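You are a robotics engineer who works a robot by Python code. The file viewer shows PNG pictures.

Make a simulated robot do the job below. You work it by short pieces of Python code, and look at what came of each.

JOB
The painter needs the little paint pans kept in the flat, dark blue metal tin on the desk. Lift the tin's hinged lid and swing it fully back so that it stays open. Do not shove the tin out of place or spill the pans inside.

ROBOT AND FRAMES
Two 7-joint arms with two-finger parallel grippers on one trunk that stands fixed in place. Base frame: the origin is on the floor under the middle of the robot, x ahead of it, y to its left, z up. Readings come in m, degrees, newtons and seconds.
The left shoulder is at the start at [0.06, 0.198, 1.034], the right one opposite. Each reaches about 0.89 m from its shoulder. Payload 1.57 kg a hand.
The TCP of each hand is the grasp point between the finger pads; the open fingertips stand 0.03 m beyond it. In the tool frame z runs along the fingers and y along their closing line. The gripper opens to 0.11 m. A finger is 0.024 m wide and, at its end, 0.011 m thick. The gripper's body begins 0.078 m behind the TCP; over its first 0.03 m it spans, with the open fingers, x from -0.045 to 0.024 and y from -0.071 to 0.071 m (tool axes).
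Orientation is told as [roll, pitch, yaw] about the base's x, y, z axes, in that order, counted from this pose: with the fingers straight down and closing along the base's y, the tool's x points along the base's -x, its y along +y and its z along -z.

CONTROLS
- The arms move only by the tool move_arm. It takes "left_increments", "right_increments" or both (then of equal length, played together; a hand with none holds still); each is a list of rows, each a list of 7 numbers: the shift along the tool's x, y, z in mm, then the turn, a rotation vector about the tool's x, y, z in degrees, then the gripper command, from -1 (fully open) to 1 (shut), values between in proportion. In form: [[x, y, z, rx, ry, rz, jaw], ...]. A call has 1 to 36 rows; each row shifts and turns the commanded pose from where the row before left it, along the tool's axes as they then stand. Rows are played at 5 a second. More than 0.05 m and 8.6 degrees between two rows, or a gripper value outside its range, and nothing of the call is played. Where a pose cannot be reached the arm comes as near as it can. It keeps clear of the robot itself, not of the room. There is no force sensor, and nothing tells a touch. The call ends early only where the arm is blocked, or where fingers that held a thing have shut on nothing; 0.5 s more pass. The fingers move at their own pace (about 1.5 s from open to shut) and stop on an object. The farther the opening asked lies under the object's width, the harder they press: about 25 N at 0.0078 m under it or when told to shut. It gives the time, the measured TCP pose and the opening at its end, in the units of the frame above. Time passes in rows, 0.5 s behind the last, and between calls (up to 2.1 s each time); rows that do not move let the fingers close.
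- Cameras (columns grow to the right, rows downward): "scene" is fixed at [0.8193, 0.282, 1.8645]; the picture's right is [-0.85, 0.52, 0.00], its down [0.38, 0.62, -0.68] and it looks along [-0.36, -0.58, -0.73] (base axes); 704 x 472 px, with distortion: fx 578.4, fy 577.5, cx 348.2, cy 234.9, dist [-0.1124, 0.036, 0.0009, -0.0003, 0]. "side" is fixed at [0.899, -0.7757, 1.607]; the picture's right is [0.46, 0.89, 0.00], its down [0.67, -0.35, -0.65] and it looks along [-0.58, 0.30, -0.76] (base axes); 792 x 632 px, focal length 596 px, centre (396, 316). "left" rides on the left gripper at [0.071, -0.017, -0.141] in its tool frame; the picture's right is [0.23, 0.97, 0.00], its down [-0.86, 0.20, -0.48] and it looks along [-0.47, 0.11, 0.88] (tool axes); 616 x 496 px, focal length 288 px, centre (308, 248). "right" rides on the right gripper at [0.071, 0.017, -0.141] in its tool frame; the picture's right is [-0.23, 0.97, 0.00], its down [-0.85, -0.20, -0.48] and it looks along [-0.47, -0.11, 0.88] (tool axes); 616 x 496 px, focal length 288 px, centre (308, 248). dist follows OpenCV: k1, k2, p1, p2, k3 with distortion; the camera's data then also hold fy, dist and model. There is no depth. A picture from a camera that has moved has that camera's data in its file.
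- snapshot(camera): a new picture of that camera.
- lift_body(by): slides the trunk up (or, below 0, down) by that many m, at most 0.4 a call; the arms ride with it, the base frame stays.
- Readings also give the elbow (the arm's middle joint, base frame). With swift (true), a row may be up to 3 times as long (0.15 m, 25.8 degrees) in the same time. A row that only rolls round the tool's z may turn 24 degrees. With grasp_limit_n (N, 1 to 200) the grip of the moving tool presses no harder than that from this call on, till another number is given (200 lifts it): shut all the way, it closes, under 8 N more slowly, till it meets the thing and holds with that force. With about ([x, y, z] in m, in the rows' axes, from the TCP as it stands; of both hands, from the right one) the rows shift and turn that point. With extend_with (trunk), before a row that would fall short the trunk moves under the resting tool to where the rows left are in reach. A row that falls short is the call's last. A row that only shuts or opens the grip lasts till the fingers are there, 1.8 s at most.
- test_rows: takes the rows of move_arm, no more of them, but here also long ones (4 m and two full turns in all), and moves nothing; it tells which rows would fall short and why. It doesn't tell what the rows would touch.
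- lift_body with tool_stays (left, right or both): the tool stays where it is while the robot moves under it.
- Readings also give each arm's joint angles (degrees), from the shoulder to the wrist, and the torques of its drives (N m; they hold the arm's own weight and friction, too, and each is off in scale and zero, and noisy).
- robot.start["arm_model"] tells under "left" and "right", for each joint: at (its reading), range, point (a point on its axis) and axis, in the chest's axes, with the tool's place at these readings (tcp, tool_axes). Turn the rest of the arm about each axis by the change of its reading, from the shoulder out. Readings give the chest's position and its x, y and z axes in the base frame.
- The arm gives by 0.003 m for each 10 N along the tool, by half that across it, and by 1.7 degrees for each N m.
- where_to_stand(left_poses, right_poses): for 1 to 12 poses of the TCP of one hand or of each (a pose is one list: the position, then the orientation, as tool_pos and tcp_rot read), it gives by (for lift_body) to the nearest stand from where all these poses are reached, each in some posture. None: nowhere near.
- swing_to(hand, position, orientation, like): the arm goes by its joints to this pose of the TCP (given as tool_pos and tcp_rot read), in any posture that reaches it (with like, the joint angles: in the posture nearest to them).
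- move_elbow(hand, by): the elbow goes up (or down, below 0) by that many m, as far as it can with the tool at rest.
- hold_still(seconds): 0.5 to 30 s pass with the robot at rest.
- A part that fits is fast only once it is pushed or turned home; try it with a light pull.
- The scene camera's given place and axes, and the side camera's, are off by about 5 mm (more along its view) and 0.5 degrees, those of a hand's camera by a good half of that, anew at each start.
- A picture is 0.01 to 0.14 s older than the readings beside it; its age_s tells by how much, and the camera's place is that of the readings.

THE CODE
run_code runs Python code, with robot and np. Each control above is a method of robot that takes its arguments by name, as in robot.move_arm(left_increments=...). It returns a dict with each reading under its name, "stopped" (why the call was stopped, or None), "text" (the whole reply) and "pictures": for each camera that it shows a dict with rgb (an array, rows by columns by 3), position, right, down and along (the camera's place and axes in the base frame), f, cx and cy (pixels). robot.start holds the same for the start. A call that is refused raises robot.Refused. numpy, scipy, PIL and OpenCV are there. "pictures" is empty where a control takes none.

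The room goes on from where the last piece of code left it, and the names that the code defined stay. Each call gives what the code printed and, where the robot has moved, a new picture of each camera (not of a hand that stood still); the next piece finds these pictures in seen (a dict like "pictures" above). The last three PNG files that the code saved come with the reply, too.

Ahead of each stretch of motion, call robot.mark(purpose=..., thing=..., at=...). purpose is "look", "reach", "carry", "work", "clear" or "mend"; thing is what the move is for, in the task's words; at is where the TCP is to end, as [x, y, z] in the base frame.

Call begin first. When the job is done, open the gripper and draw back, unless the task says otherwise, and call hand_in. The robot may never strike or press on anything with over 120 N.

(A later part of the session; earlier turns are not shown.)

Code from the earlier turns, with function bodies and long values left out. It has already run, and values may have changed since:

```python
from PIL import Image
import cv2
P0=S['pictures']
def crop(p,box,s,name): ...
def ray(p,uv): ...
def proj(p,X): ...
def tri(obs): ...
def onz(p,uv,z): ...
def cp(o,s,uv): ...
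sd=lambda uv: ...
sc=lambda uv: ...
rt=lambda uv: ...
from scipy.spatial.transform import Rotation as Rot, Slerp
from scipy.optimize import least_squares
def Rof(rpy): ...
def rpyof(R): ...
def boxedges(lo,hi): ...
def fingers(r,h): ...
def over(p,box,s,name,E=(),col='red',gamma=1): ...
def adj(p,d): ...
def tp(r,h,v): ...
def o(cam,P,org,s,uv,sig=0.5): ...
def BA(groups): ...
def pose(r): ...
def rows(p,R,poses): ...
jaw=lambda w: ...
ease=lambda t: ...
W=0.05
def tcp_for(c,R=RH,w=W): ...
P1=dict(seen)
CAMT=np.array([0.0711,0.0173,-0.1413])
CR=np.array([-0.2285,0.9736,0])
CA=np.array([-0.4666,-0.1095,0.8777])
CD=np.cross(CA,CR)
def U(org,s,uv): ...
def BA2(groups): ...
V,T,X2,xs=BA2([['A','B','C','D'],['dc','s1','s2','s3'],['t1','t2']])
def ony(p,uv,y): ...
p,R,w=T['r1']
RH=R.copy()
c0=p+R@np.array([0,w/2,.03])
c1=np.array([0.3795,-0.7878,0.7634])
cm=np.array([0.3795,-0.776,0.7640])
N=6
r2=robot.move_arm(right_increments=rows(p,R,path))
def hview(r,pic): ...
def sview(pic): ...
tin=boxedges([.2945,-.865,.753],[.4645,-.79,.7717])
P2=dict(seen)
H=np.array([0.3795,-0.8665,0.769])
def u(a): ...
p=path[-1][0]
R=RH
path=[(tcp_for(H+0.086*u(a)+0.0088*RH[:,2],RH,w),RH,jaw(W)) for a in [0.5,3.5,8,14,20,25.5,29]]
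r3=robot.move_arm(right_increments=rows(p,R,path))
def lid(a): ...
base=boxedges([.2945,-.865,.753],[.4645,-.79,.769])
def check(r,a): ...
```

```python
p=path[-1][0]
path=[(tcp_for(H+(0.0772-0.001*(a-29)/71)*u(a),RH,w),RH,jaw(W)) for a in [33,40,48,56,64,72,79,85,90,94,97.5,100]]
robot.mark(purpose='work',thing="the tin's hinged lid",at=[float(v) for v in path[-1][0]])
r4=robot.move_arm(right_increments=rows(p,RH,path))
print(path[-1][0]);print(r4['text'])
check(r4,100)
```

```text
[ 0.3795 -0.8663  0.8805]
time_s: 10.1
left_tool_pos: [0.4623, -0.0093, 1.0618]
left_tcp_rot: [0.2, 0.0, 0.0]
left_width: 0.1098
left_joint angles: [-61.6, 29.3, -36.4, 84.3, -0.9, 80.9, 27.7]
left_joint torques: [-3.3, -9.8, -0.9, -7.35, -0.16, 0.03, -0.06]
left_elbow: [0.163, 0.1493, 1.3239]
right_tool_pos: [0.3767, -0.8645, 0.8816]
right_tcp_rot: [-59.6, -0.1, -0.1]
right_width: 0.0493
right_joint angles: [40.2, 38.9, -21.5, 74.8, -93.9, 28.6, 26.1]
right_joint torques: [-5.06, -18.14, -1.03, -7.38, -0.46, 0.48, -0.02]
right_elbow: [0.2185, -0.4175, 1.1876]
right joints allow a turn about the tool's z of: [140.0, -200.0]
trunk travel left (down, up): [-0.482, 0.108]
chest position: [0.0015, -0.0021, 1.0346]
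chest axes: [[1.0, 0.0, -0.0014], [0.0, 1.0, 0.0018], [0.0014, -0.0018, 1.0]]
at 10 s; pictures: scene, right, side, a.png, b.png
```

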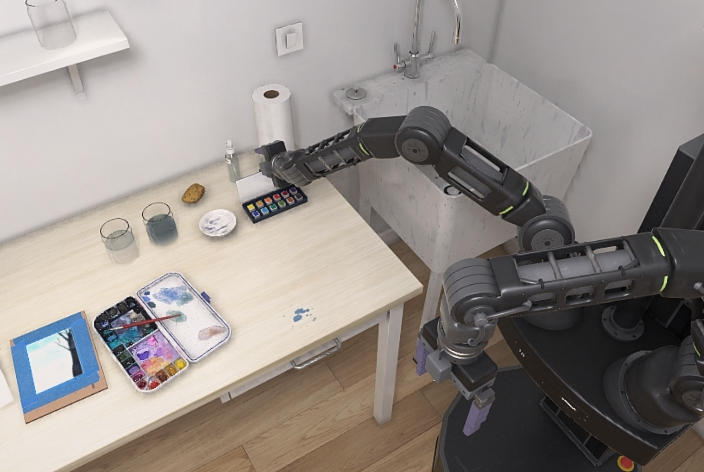

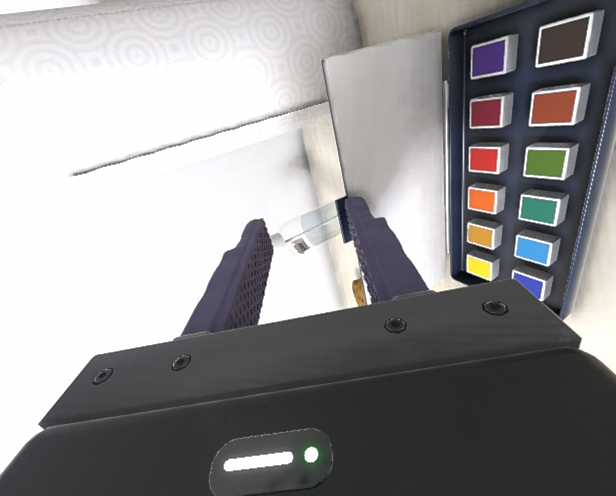

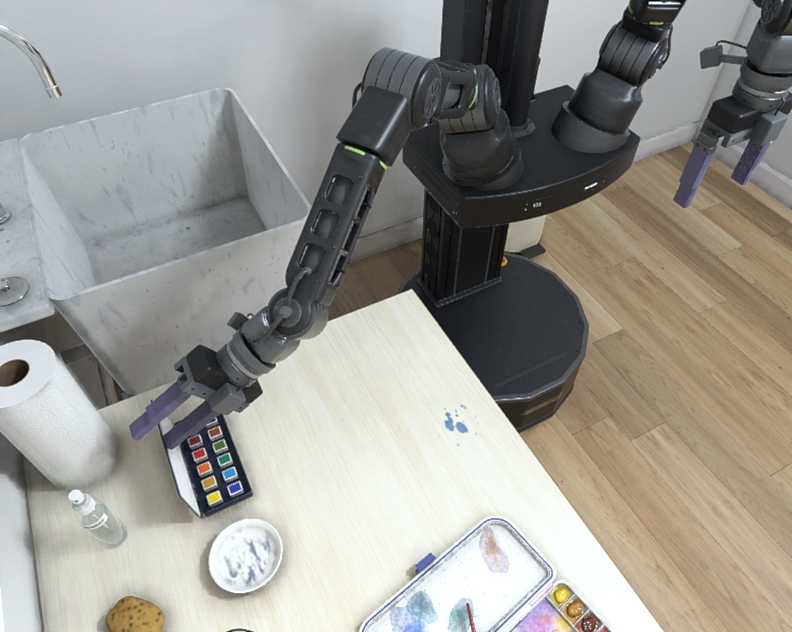

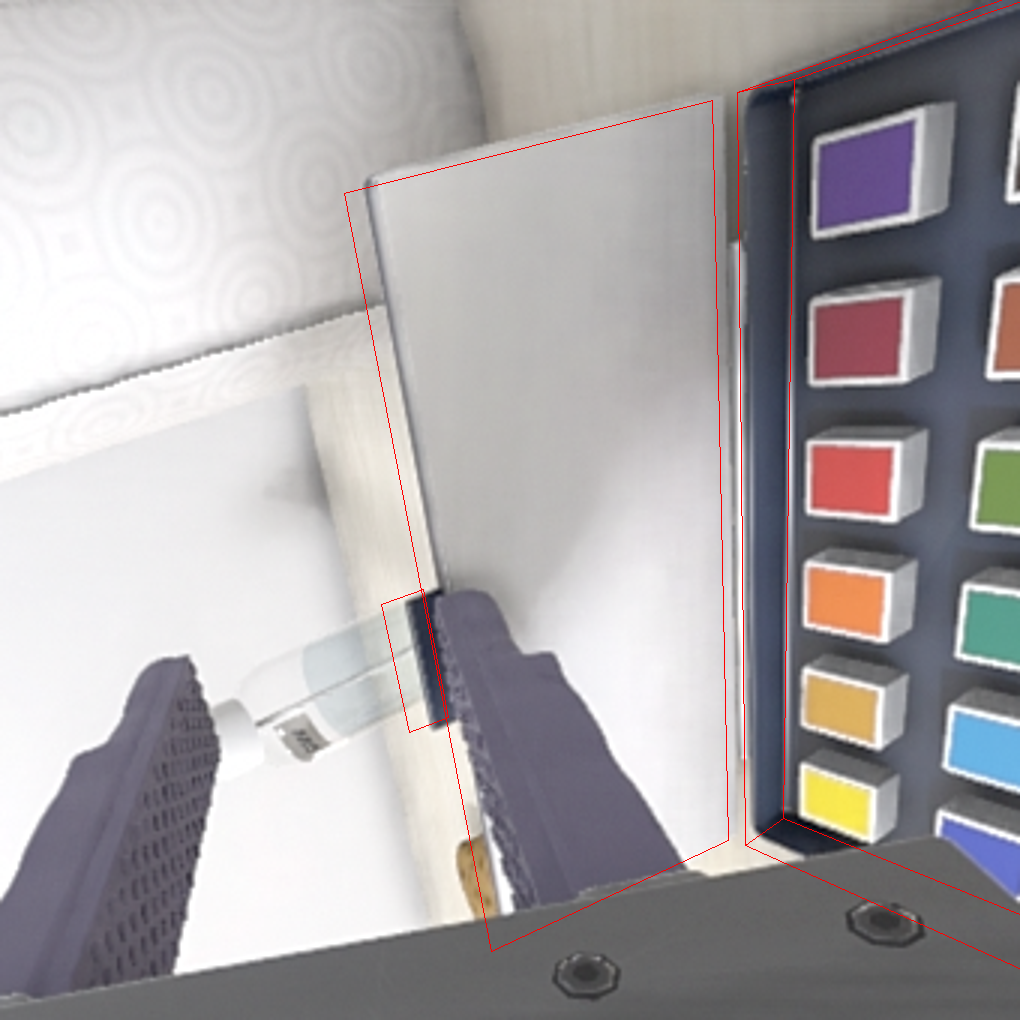

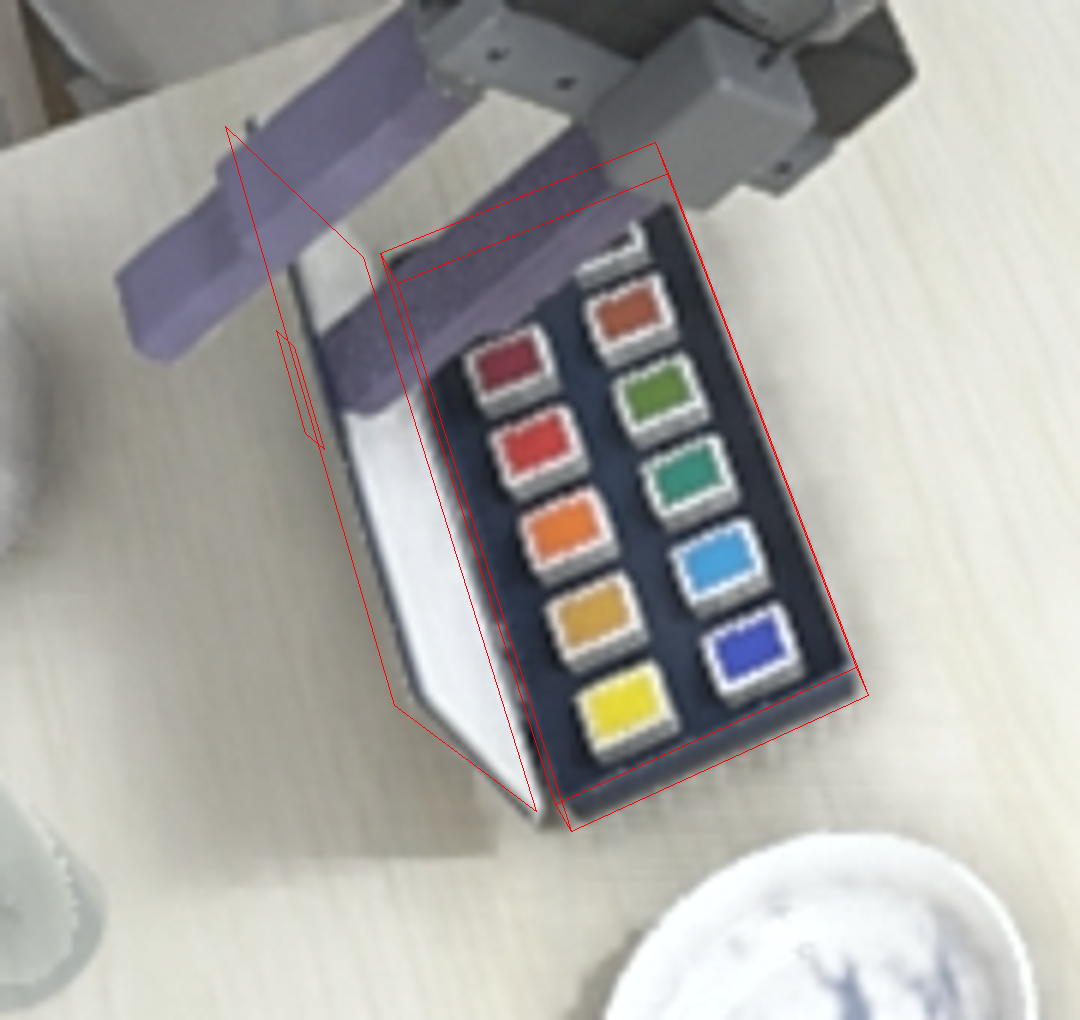

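```python
p=path[-1][0]
path=[(tcp_for(H+0.0758*u(a),RH,w),RH,jaw(W)) for a in [102.5,106,109.5,112.5,114]]
robot.mark(purpose='work',thing="the tin's hinged lid",at=[float(v) for v in path[-1][0]])
r5=robot.move_arm(right_increments=rows(p,RH,path))
print(path[-1][0]);print(r5['text'])
check(r5,110)
```

```text
[ 0.3795 -0.8839  0.8747]
time_s: 11.4
left_tool_pos: [0.4624, -0.0092, 1.0618]
left_tcp_rot: [0.1, 0.0, 0.0]
left_width: 0.1098
left_joint angles: [-61.6, 29.3, -36.4, 84.3, -0.9, 80.9, 27.7]
left_joint torques: [-3.41, -9.72, -0.85, -7.31, -0.15, 0.04, -0.06]
left_elbow: [0.163, 0.1493, 1.3239]
right_tool_pos: [0.3778, -0.8813, 0.877]
right_tcp_rot: [-59.6, -0.1, -0.1]
right_width: 0.0493
right_joint angles: [42.7, 41.9, -20.7, 69.5, -90.5, 27.5, 22.1]
right_joint torques: [-5.13, -18.89, -1.35, -7.47, -0.45, 0.39, -0.03]
right_elbow: [0.2208, -0.4235, 1.1706]
right joints allow a turn about the tool's z of: [150.0, -190.0]
trunk travel left (down, up): [-0.482, 0.108]
chest position: [0.0015, -0.0021, 1.0346]
chest axes: [[1.0, 0.0, -0.0015], [0.0, 1.0, 0.0018], [0.0015, -0.0018, 1.0]]
at 11 s; pictures: scene, right, side, a.png, b.png
```

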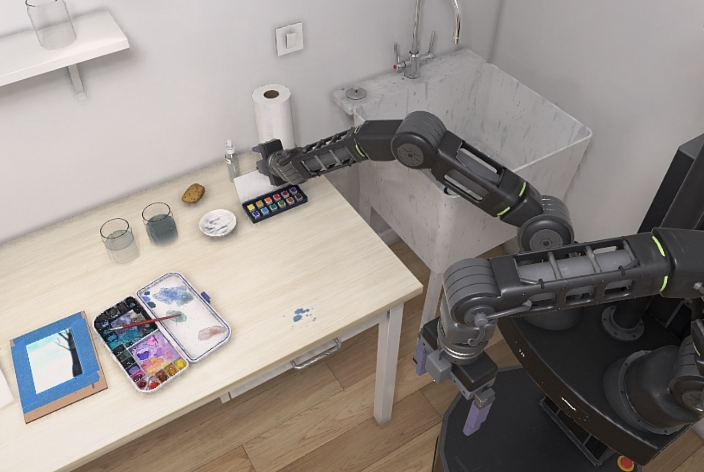

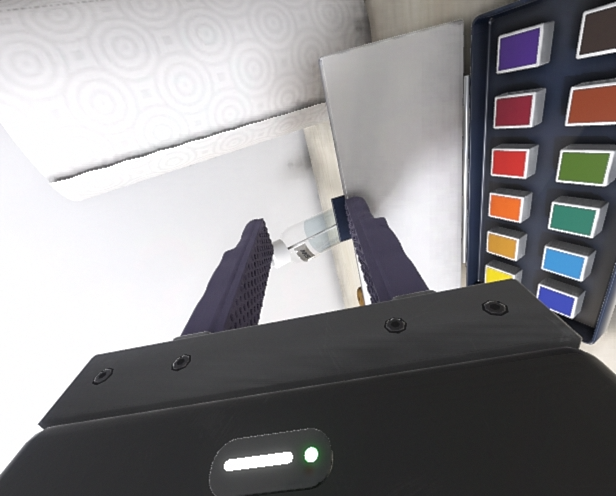

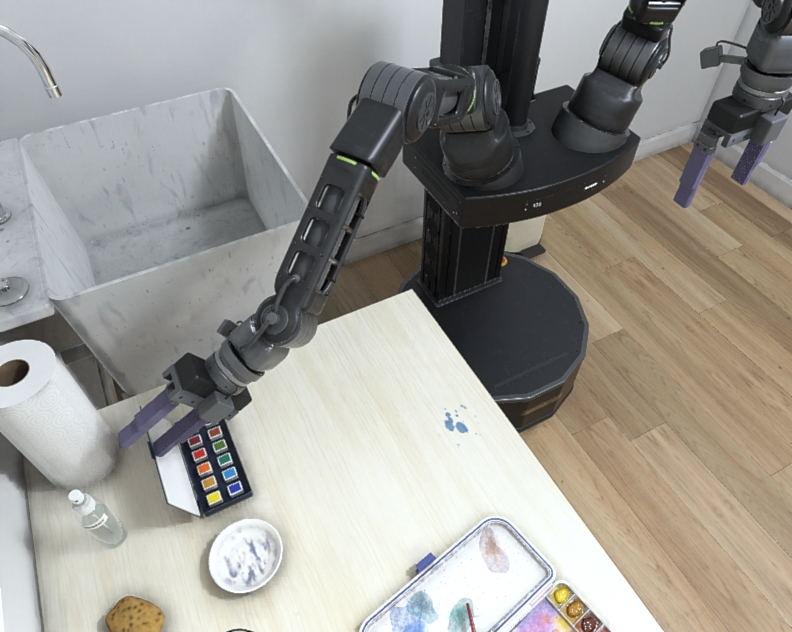

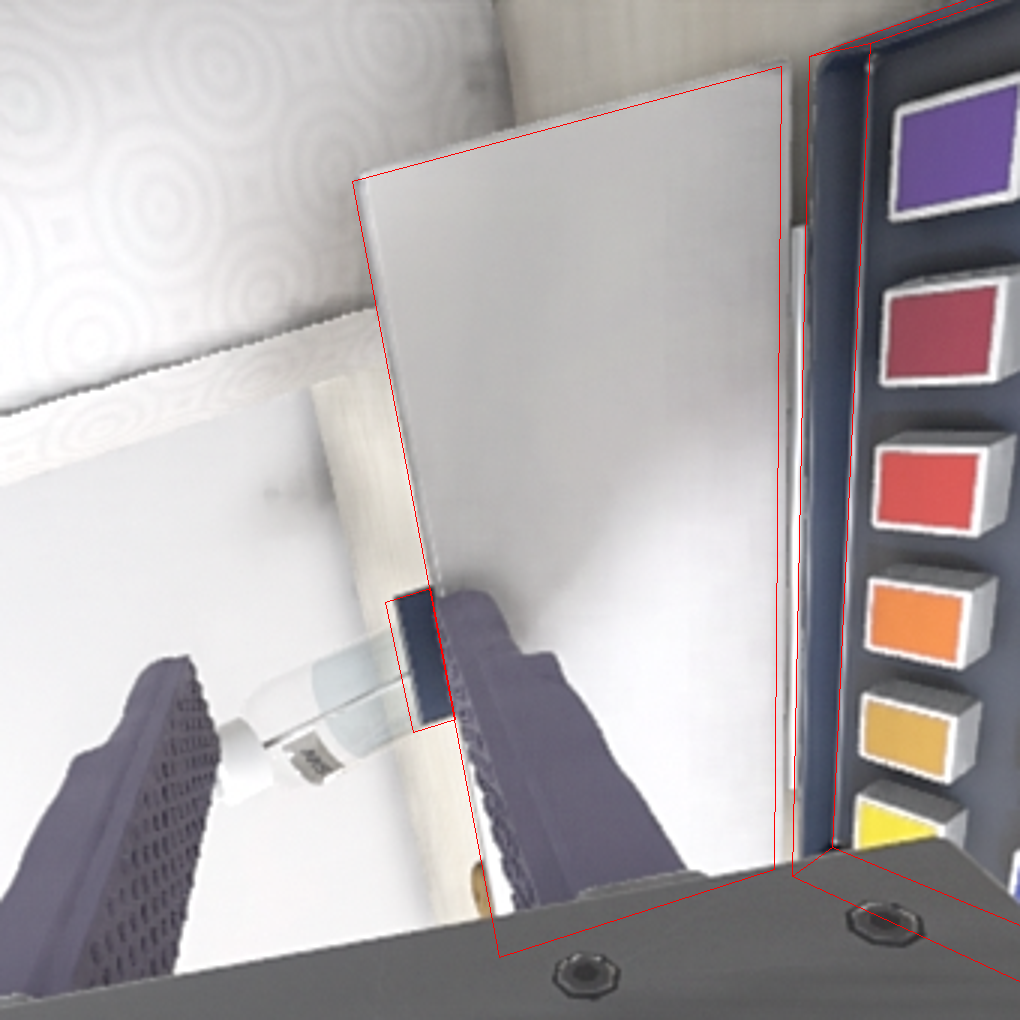

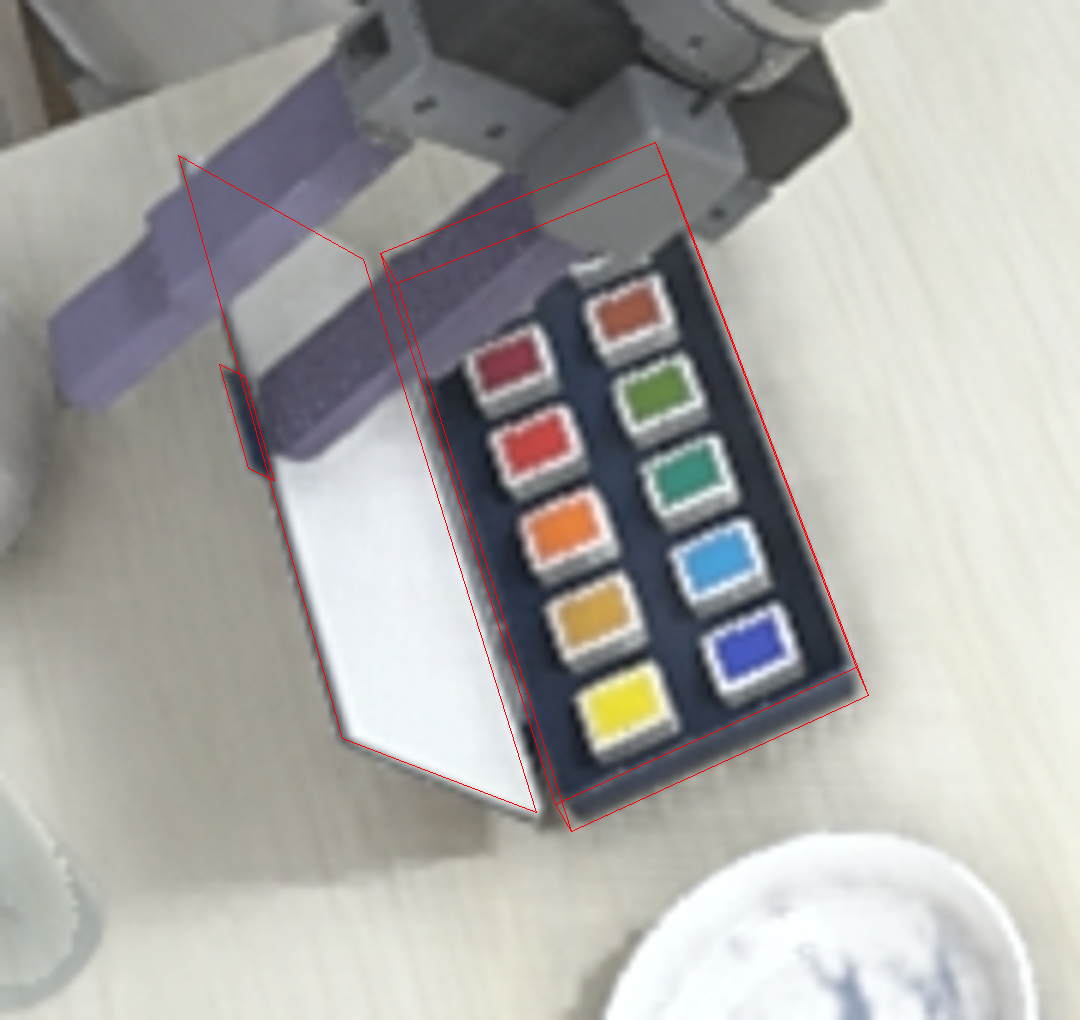

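```python
P5=dict(seen)
def shift(s,ref=None,box=(203,478,256,508)):
    ref=P5['side'] if ref is None else ref
    g=lambda q:cv2.cvtColor(q['rgb'],cv2.COLOR_RGB2GRAY).astype(np.float32)
    x0,y0,x1,y1=box
    A=cv2.resize(g(ref)[y0:y1,x0:x1],None,fx=8,fy=8,interpolation=cv2.INTER_CUBIC)
    B=cv2.resize(g(s)[y0-12:y1+12,x0-12:x1+12],None,fx=8,fy=8,interpolation=cv2.INTER_CUBIC)
    m=cv2.matchTemplate(B,A,cv2.TM_CCOEFF_NORMED);_,v,_,l=cv2.minMaxLoc(m)
    return np.array(l)/8-12,v
def push(angles,rad=0.0758):
    global path
    p=path[-1][0]
    rad=np.broadcast_to(rad,len(angles))
    path=[(tcp_for(H+q*u(a),RH,w),RH,jaw(W)) for a,q in zip(angles,rad)]
    robot.mark(purpose='work',thing="the tin's hinged lid",at=[float(v) for v in path[-1][0]])
    r=robot.move_arm(right_increments=rows(p,RH,path))
    print(path[-1][0],r['right_tool_pos'],r['right_tcp_rot'],r['stopped'],r['right_joint torques'])
    print('tin shift px',shift(robot.snapshot(camera='side')['pictures']['side']))
    return r
r6=push([116.5,120,123.5,126,127.5])
check(r6,123)
```

```text
[ 0.3795 -0.8992  0.8656] [0.3787, -0.898, 0.8684] [-59.6, -0.1, -0.1] None [-4.88, -19.0, -0.88, -8.14, -0.35, 0.25, -0.08]
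tin shift px (array([-1.25 , -0.625]), 0.9541720747947693)
at 13 s; pictures: scene, right, side, a.png, b.png
```

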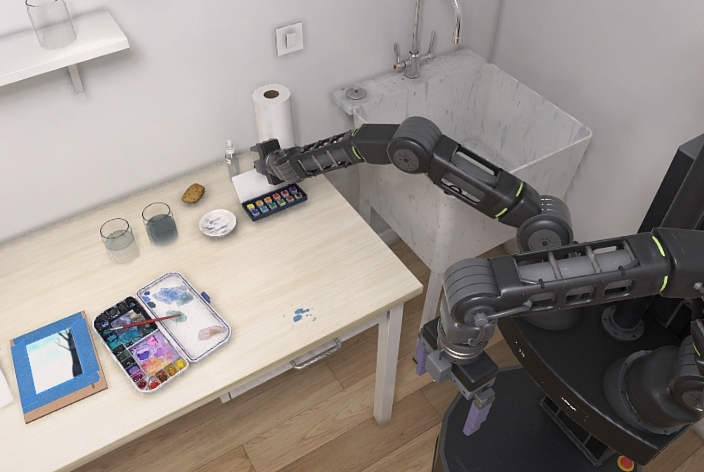

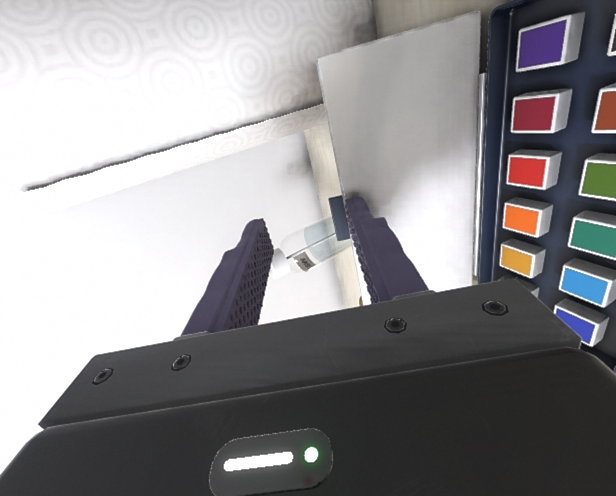

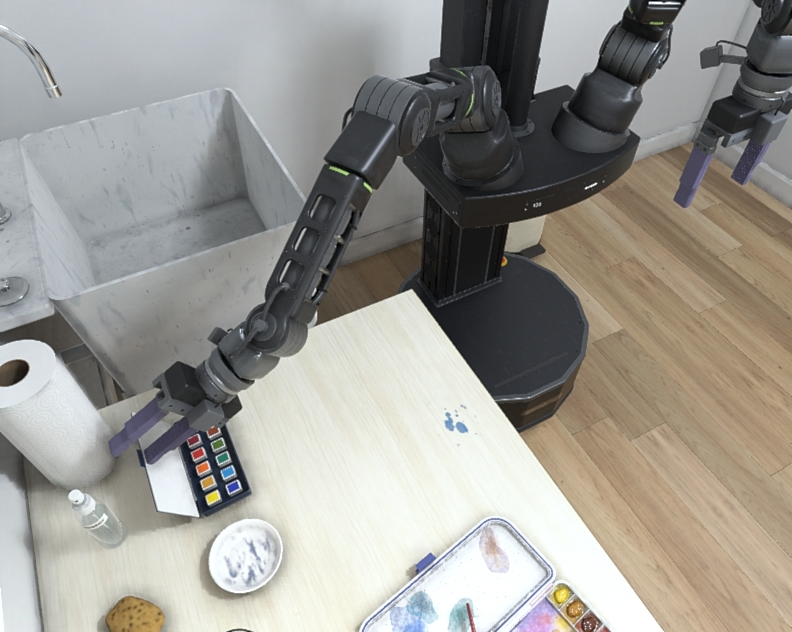

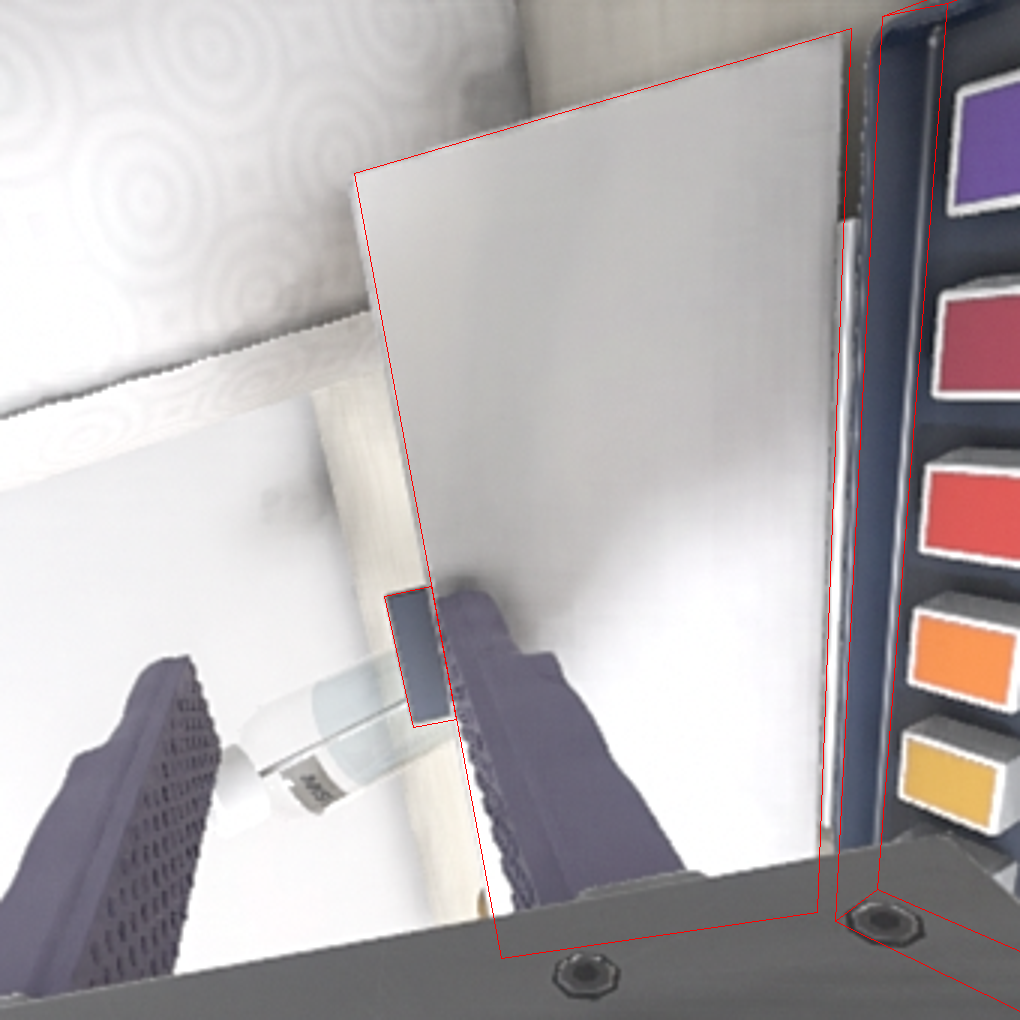

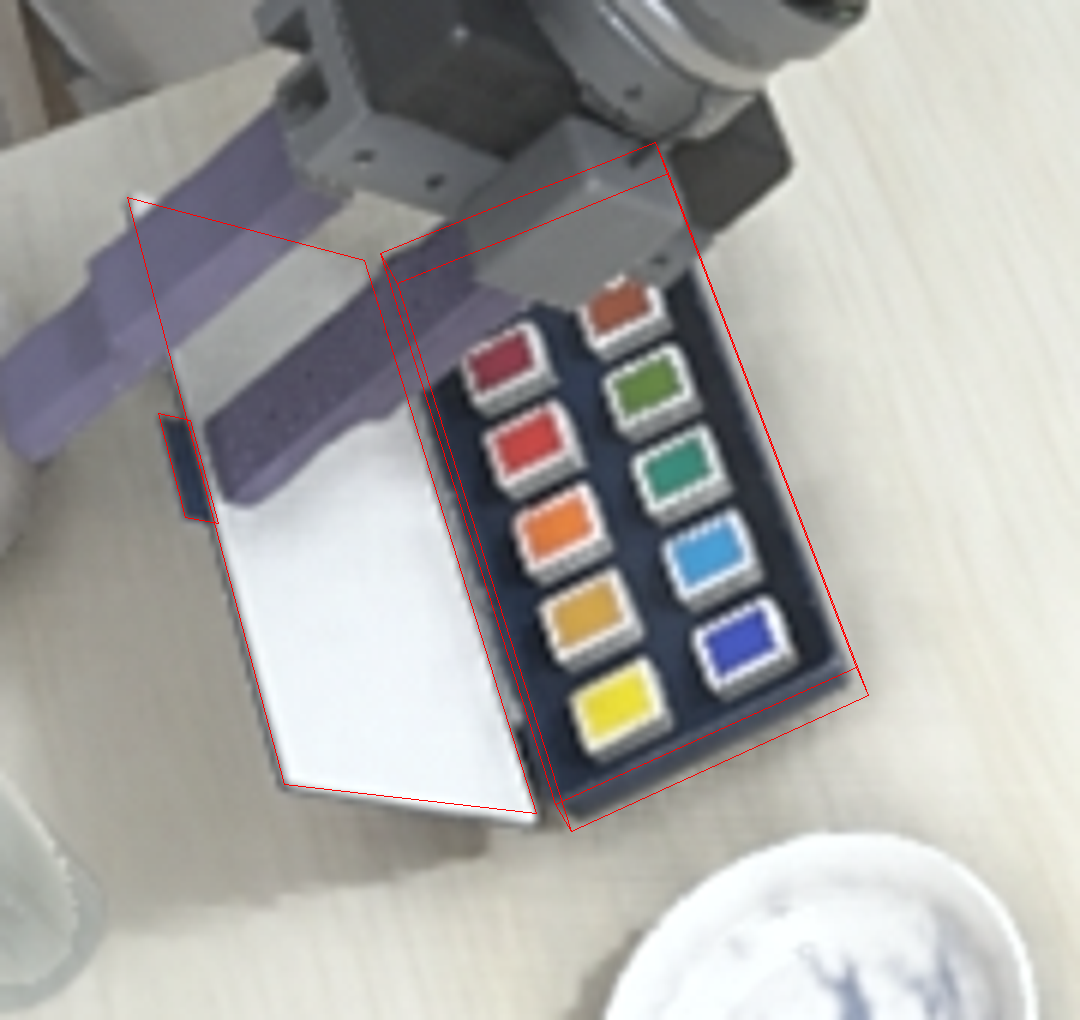

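```python
P6=dict(seen)
sv=sview(P5['side'])
obs=[]
for uv in [(620,705),(590,617),(562,528),(533,445),(748,650),(716,562),(686,473),(655,392)]:
    q=U((110,380),6,uv);x,y=int(round(q[0])),int(round(q[1]))
    g=lambda z:cv2.resize(z.astype(np.float32),None,fx=10,fy=10,interpolation=cv2.INTER_CUBIC)
    m=cv2.matchTemplate(g(P6['side']['rgb'][y-11:y+11,x-12:x+12]),g(P5['side']['rgb'][y-7:y+7,x-8:x+8]),cv2.TM_CCOEFF_NORMED)
    d=np.array(cv2.minMaxLoc(m)[3])/10-4
    obs.append((onz(sv,q,0.764),q+d));print(d)
E0=np.array([.38,-.864,.753])
def f(x): return np.concatenate([proj(sv,E0+[0,x[1]/1000,0]+Rot.from_euler('x',x[0],degrees=True).apply(Xp-E0))[0]-q for Xp,q in obs])
s=least_squares(f,[0,0]);print('tilt deg, slide mm',s.x,np.abs(s.fun).max())
```

```text
[-1.1 -0.1]
[-1.2 -0.2]
[-1.1 -0.2]
[-1.  -0.3]
[-1.6 -1. ]
[-1.6 -1.1]
[-1.6 -1.2]
[-1.5 -1.2]
tilt deg, slide mm [ 5.5886 -0.053 ] 0.10850354169903653
at 13 s; pictures: none, as the robot has not moved
```

```python
p=path[-1][0]
ds=np.cumsum([2,3,3,3,4,8,14,20,24,24,20,14,8,3])/1000
ws=[W]*7+list(np.linspace(W,0.11,6)[1:])+[0.11]*2
path=[(p-RH[:,2]*d,RH,jaw(q)) for d,q in zip(ds,ws)]
robot.mark(purpose='clear',thing="the tin's hinged lid",at=[float(v) for v in path[-1][0]])
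r7=robot.move_arm(right_increments=rows(p,RH,path))
print(r7['text'])
print('tin shift px',shift(robot.snapshot(camera='side')['pictures']['side']))
check(r7,115)
```

```text
time_s: 15.6
left_tool_pos: [0.4623, -0.0092, 1.0618]
left_tcp_rot: [0.2, 0.0, 0.0]
left_width: 0.1098
left_joint angles: [-61.6, 29.4, -36.3, 84.2, -0.8, 80.8, 27.7]
left_joint torques: [-3.43, -10.1, -0.87, -7.08, -0.15, -0.03, -0.05]
left_elbow: [0.1645, 0.1505, 1.3229]
right_tool_pos: [0.3792, -0.7683, 0.942]
right_tcp_rot: [-60.0, -0.2, 0.2]
right_width: 0.1102
right_joint angles: [29.1, 21.4, -20.6, 97.5, -100.6, 39.2, 31.6]
right_joint torques: [-5.12, -14.46, 0.44, -6.83, -0.39, 0.7, -0.08]
right_elbow: [0.1773, -0.3666, 1.2656]
right joints allow a turn about the tool's z of: [140.0, -200.0]
trunk travel left (down, up): [-0.482, 0.108]
chest position: [0.0014, -0.0017, 1.0351]
chest axes: [[1.0, 0.0, -0.0013], [0.0, 1.0, 0.0014], [0.0013, -0.0014, 1.0]]
tin shift px (array([-0.125,  0.125]), 0.9921249151229858)
at 16 s; pictures: scene, right, side, a.png, b.png
```

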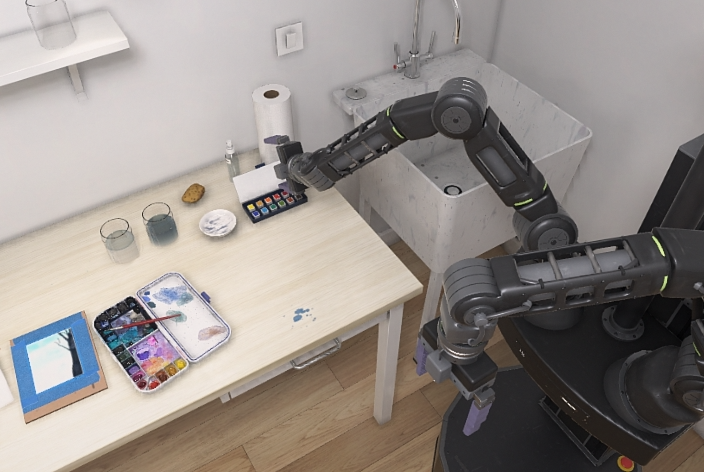

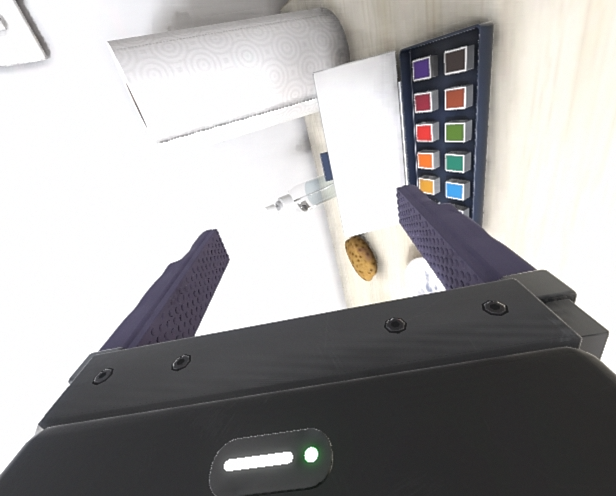

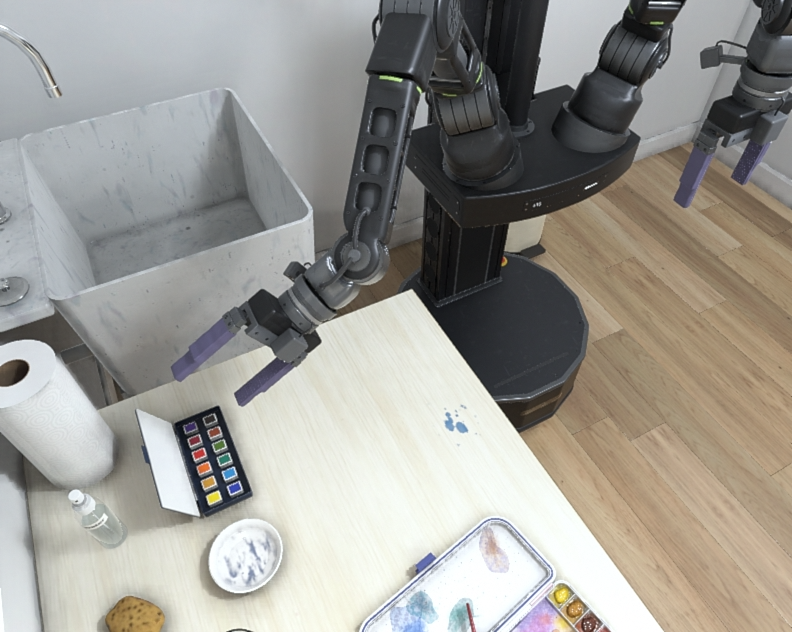

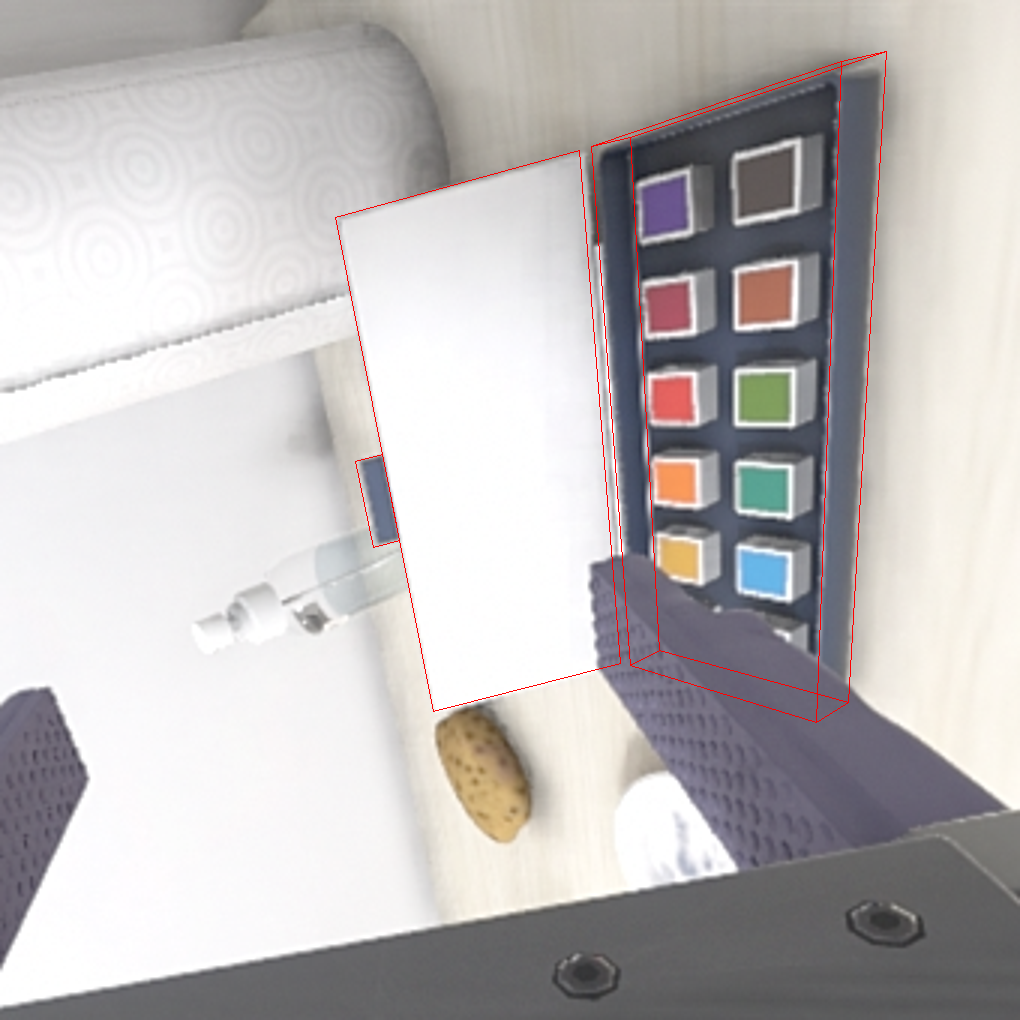

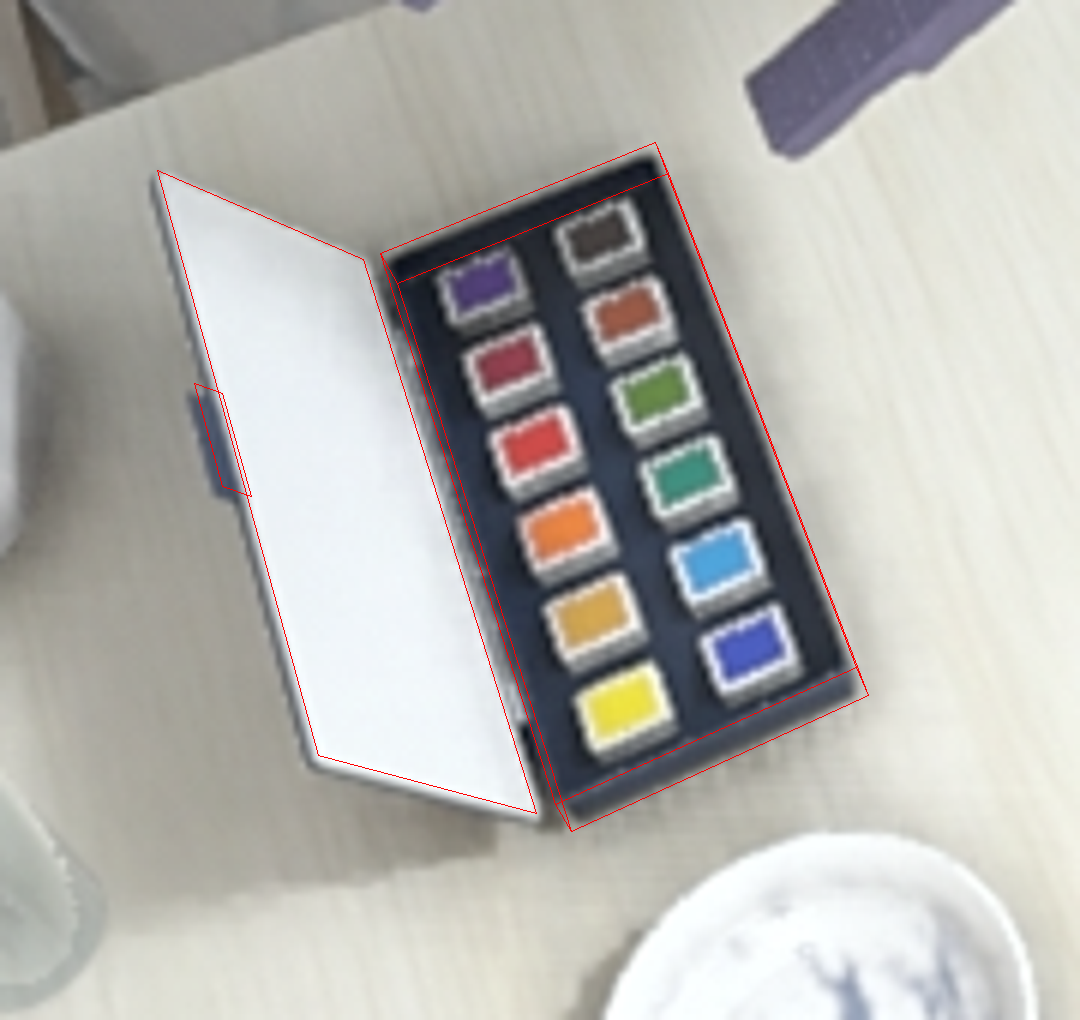

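```python
P7=dict(seen)
L=[P0,P1,P2,P5,P6,P7]
im=Image.new('RGB',(1350,1380))
for i,P in enumerate(L): im.paste(over(P['side'],(0,325,150,555),3,None,gamma=2.0),(450*(i%3),690*(i//3)))
im.save('a.png')
im=Image.new('RGB',(1500,1200))
for i,P in enumerate(L): im.paste(over(P['scene'],(215,75,315,195),5,None,gamma=1.6),(500*(i%3),600*(i//3)))
im.save('b.png')
```

```text
at 16 s; pictures: a.png, b.png
```

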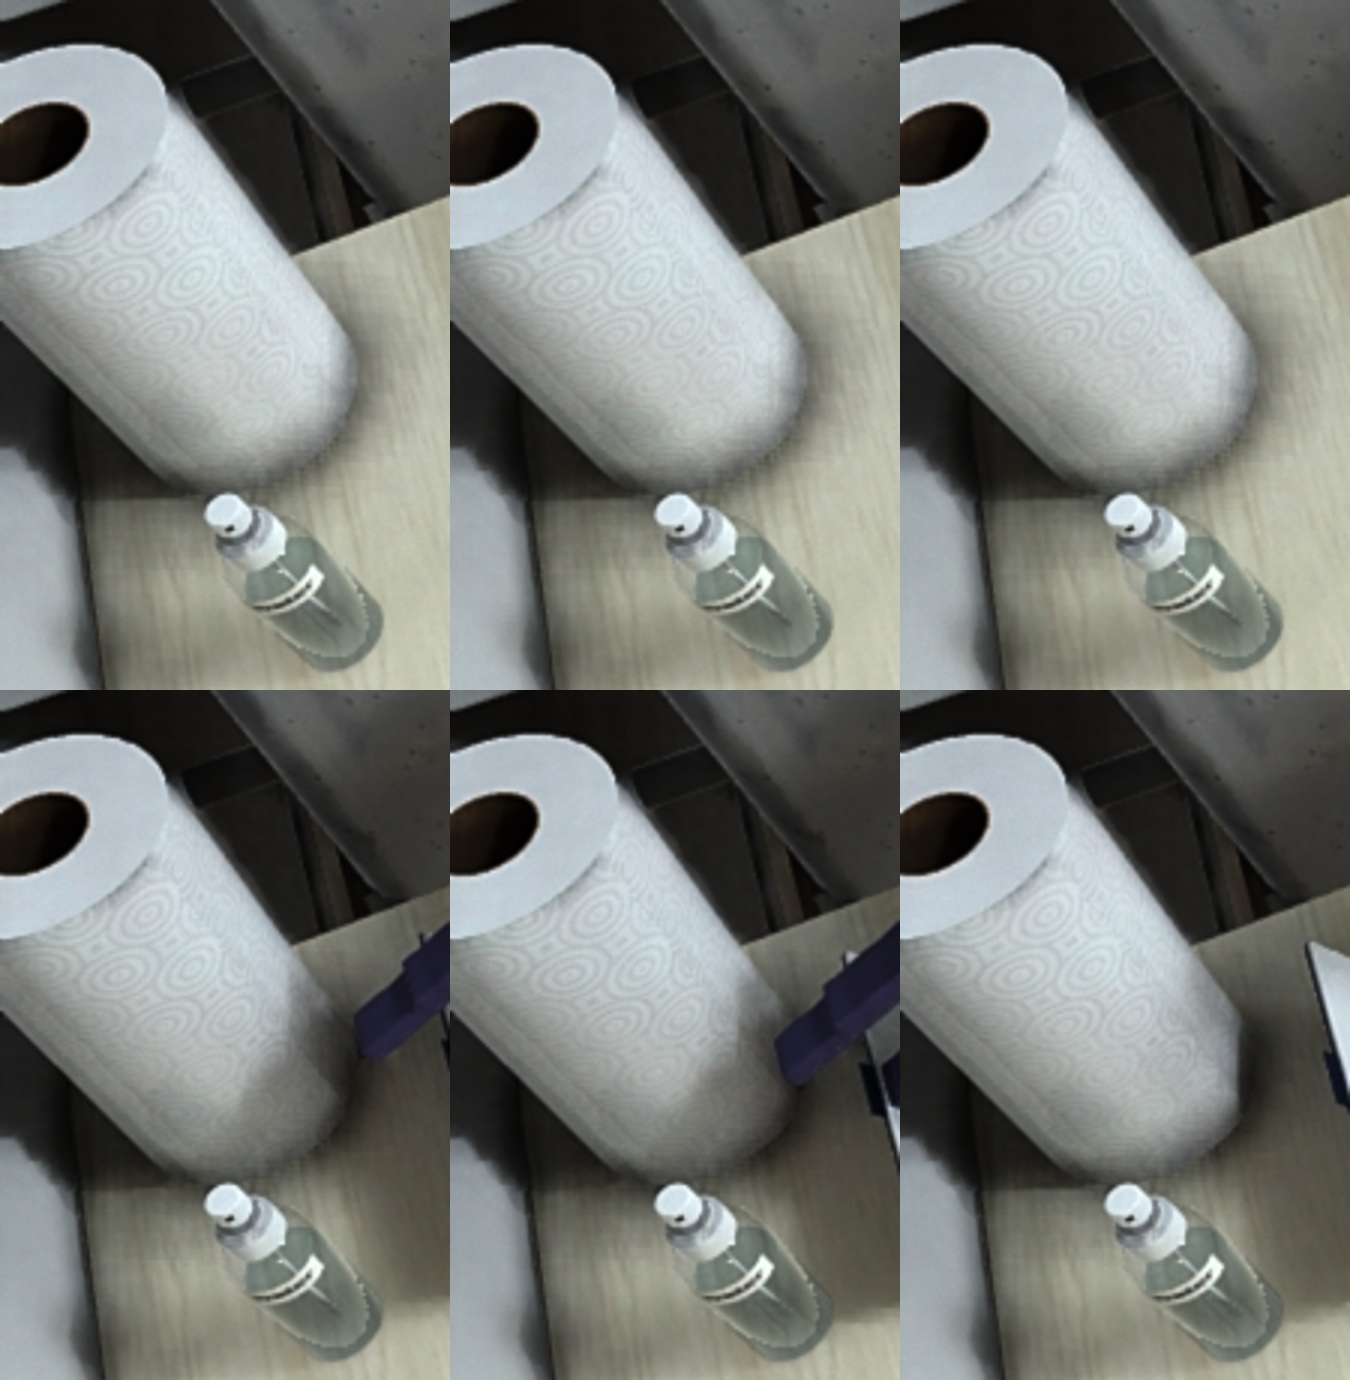

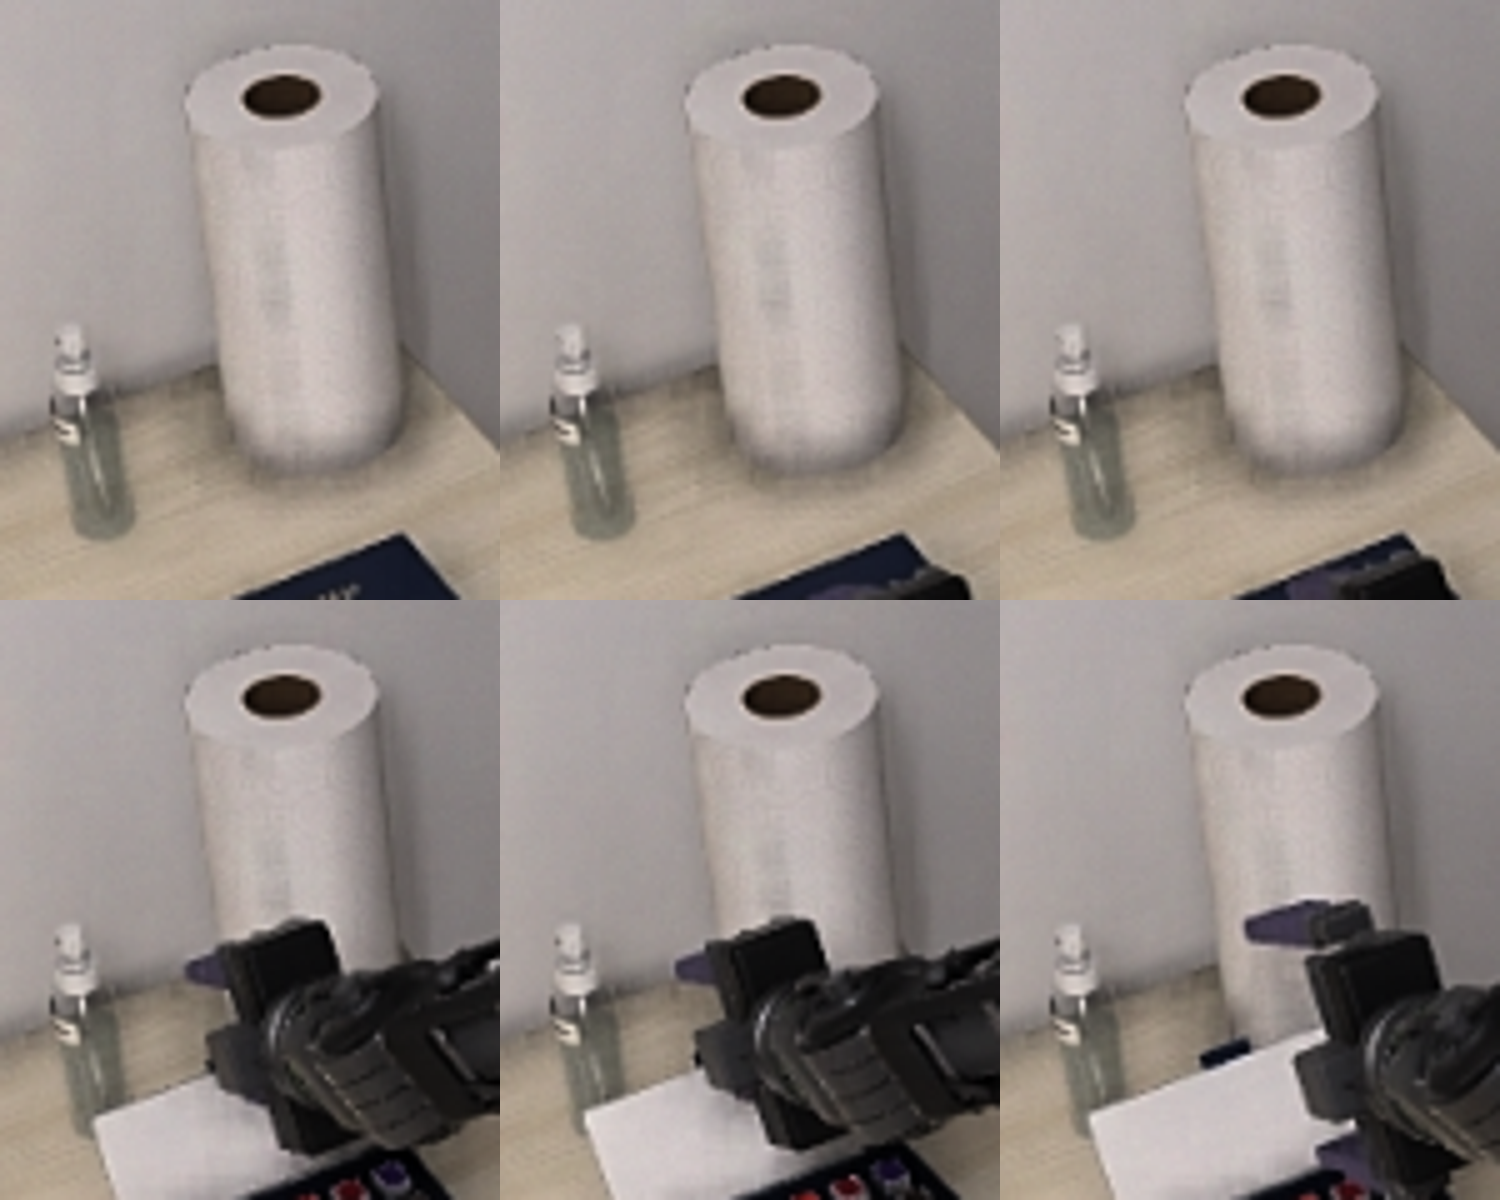

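Request:
hand_in()

```text
Handed in.
```

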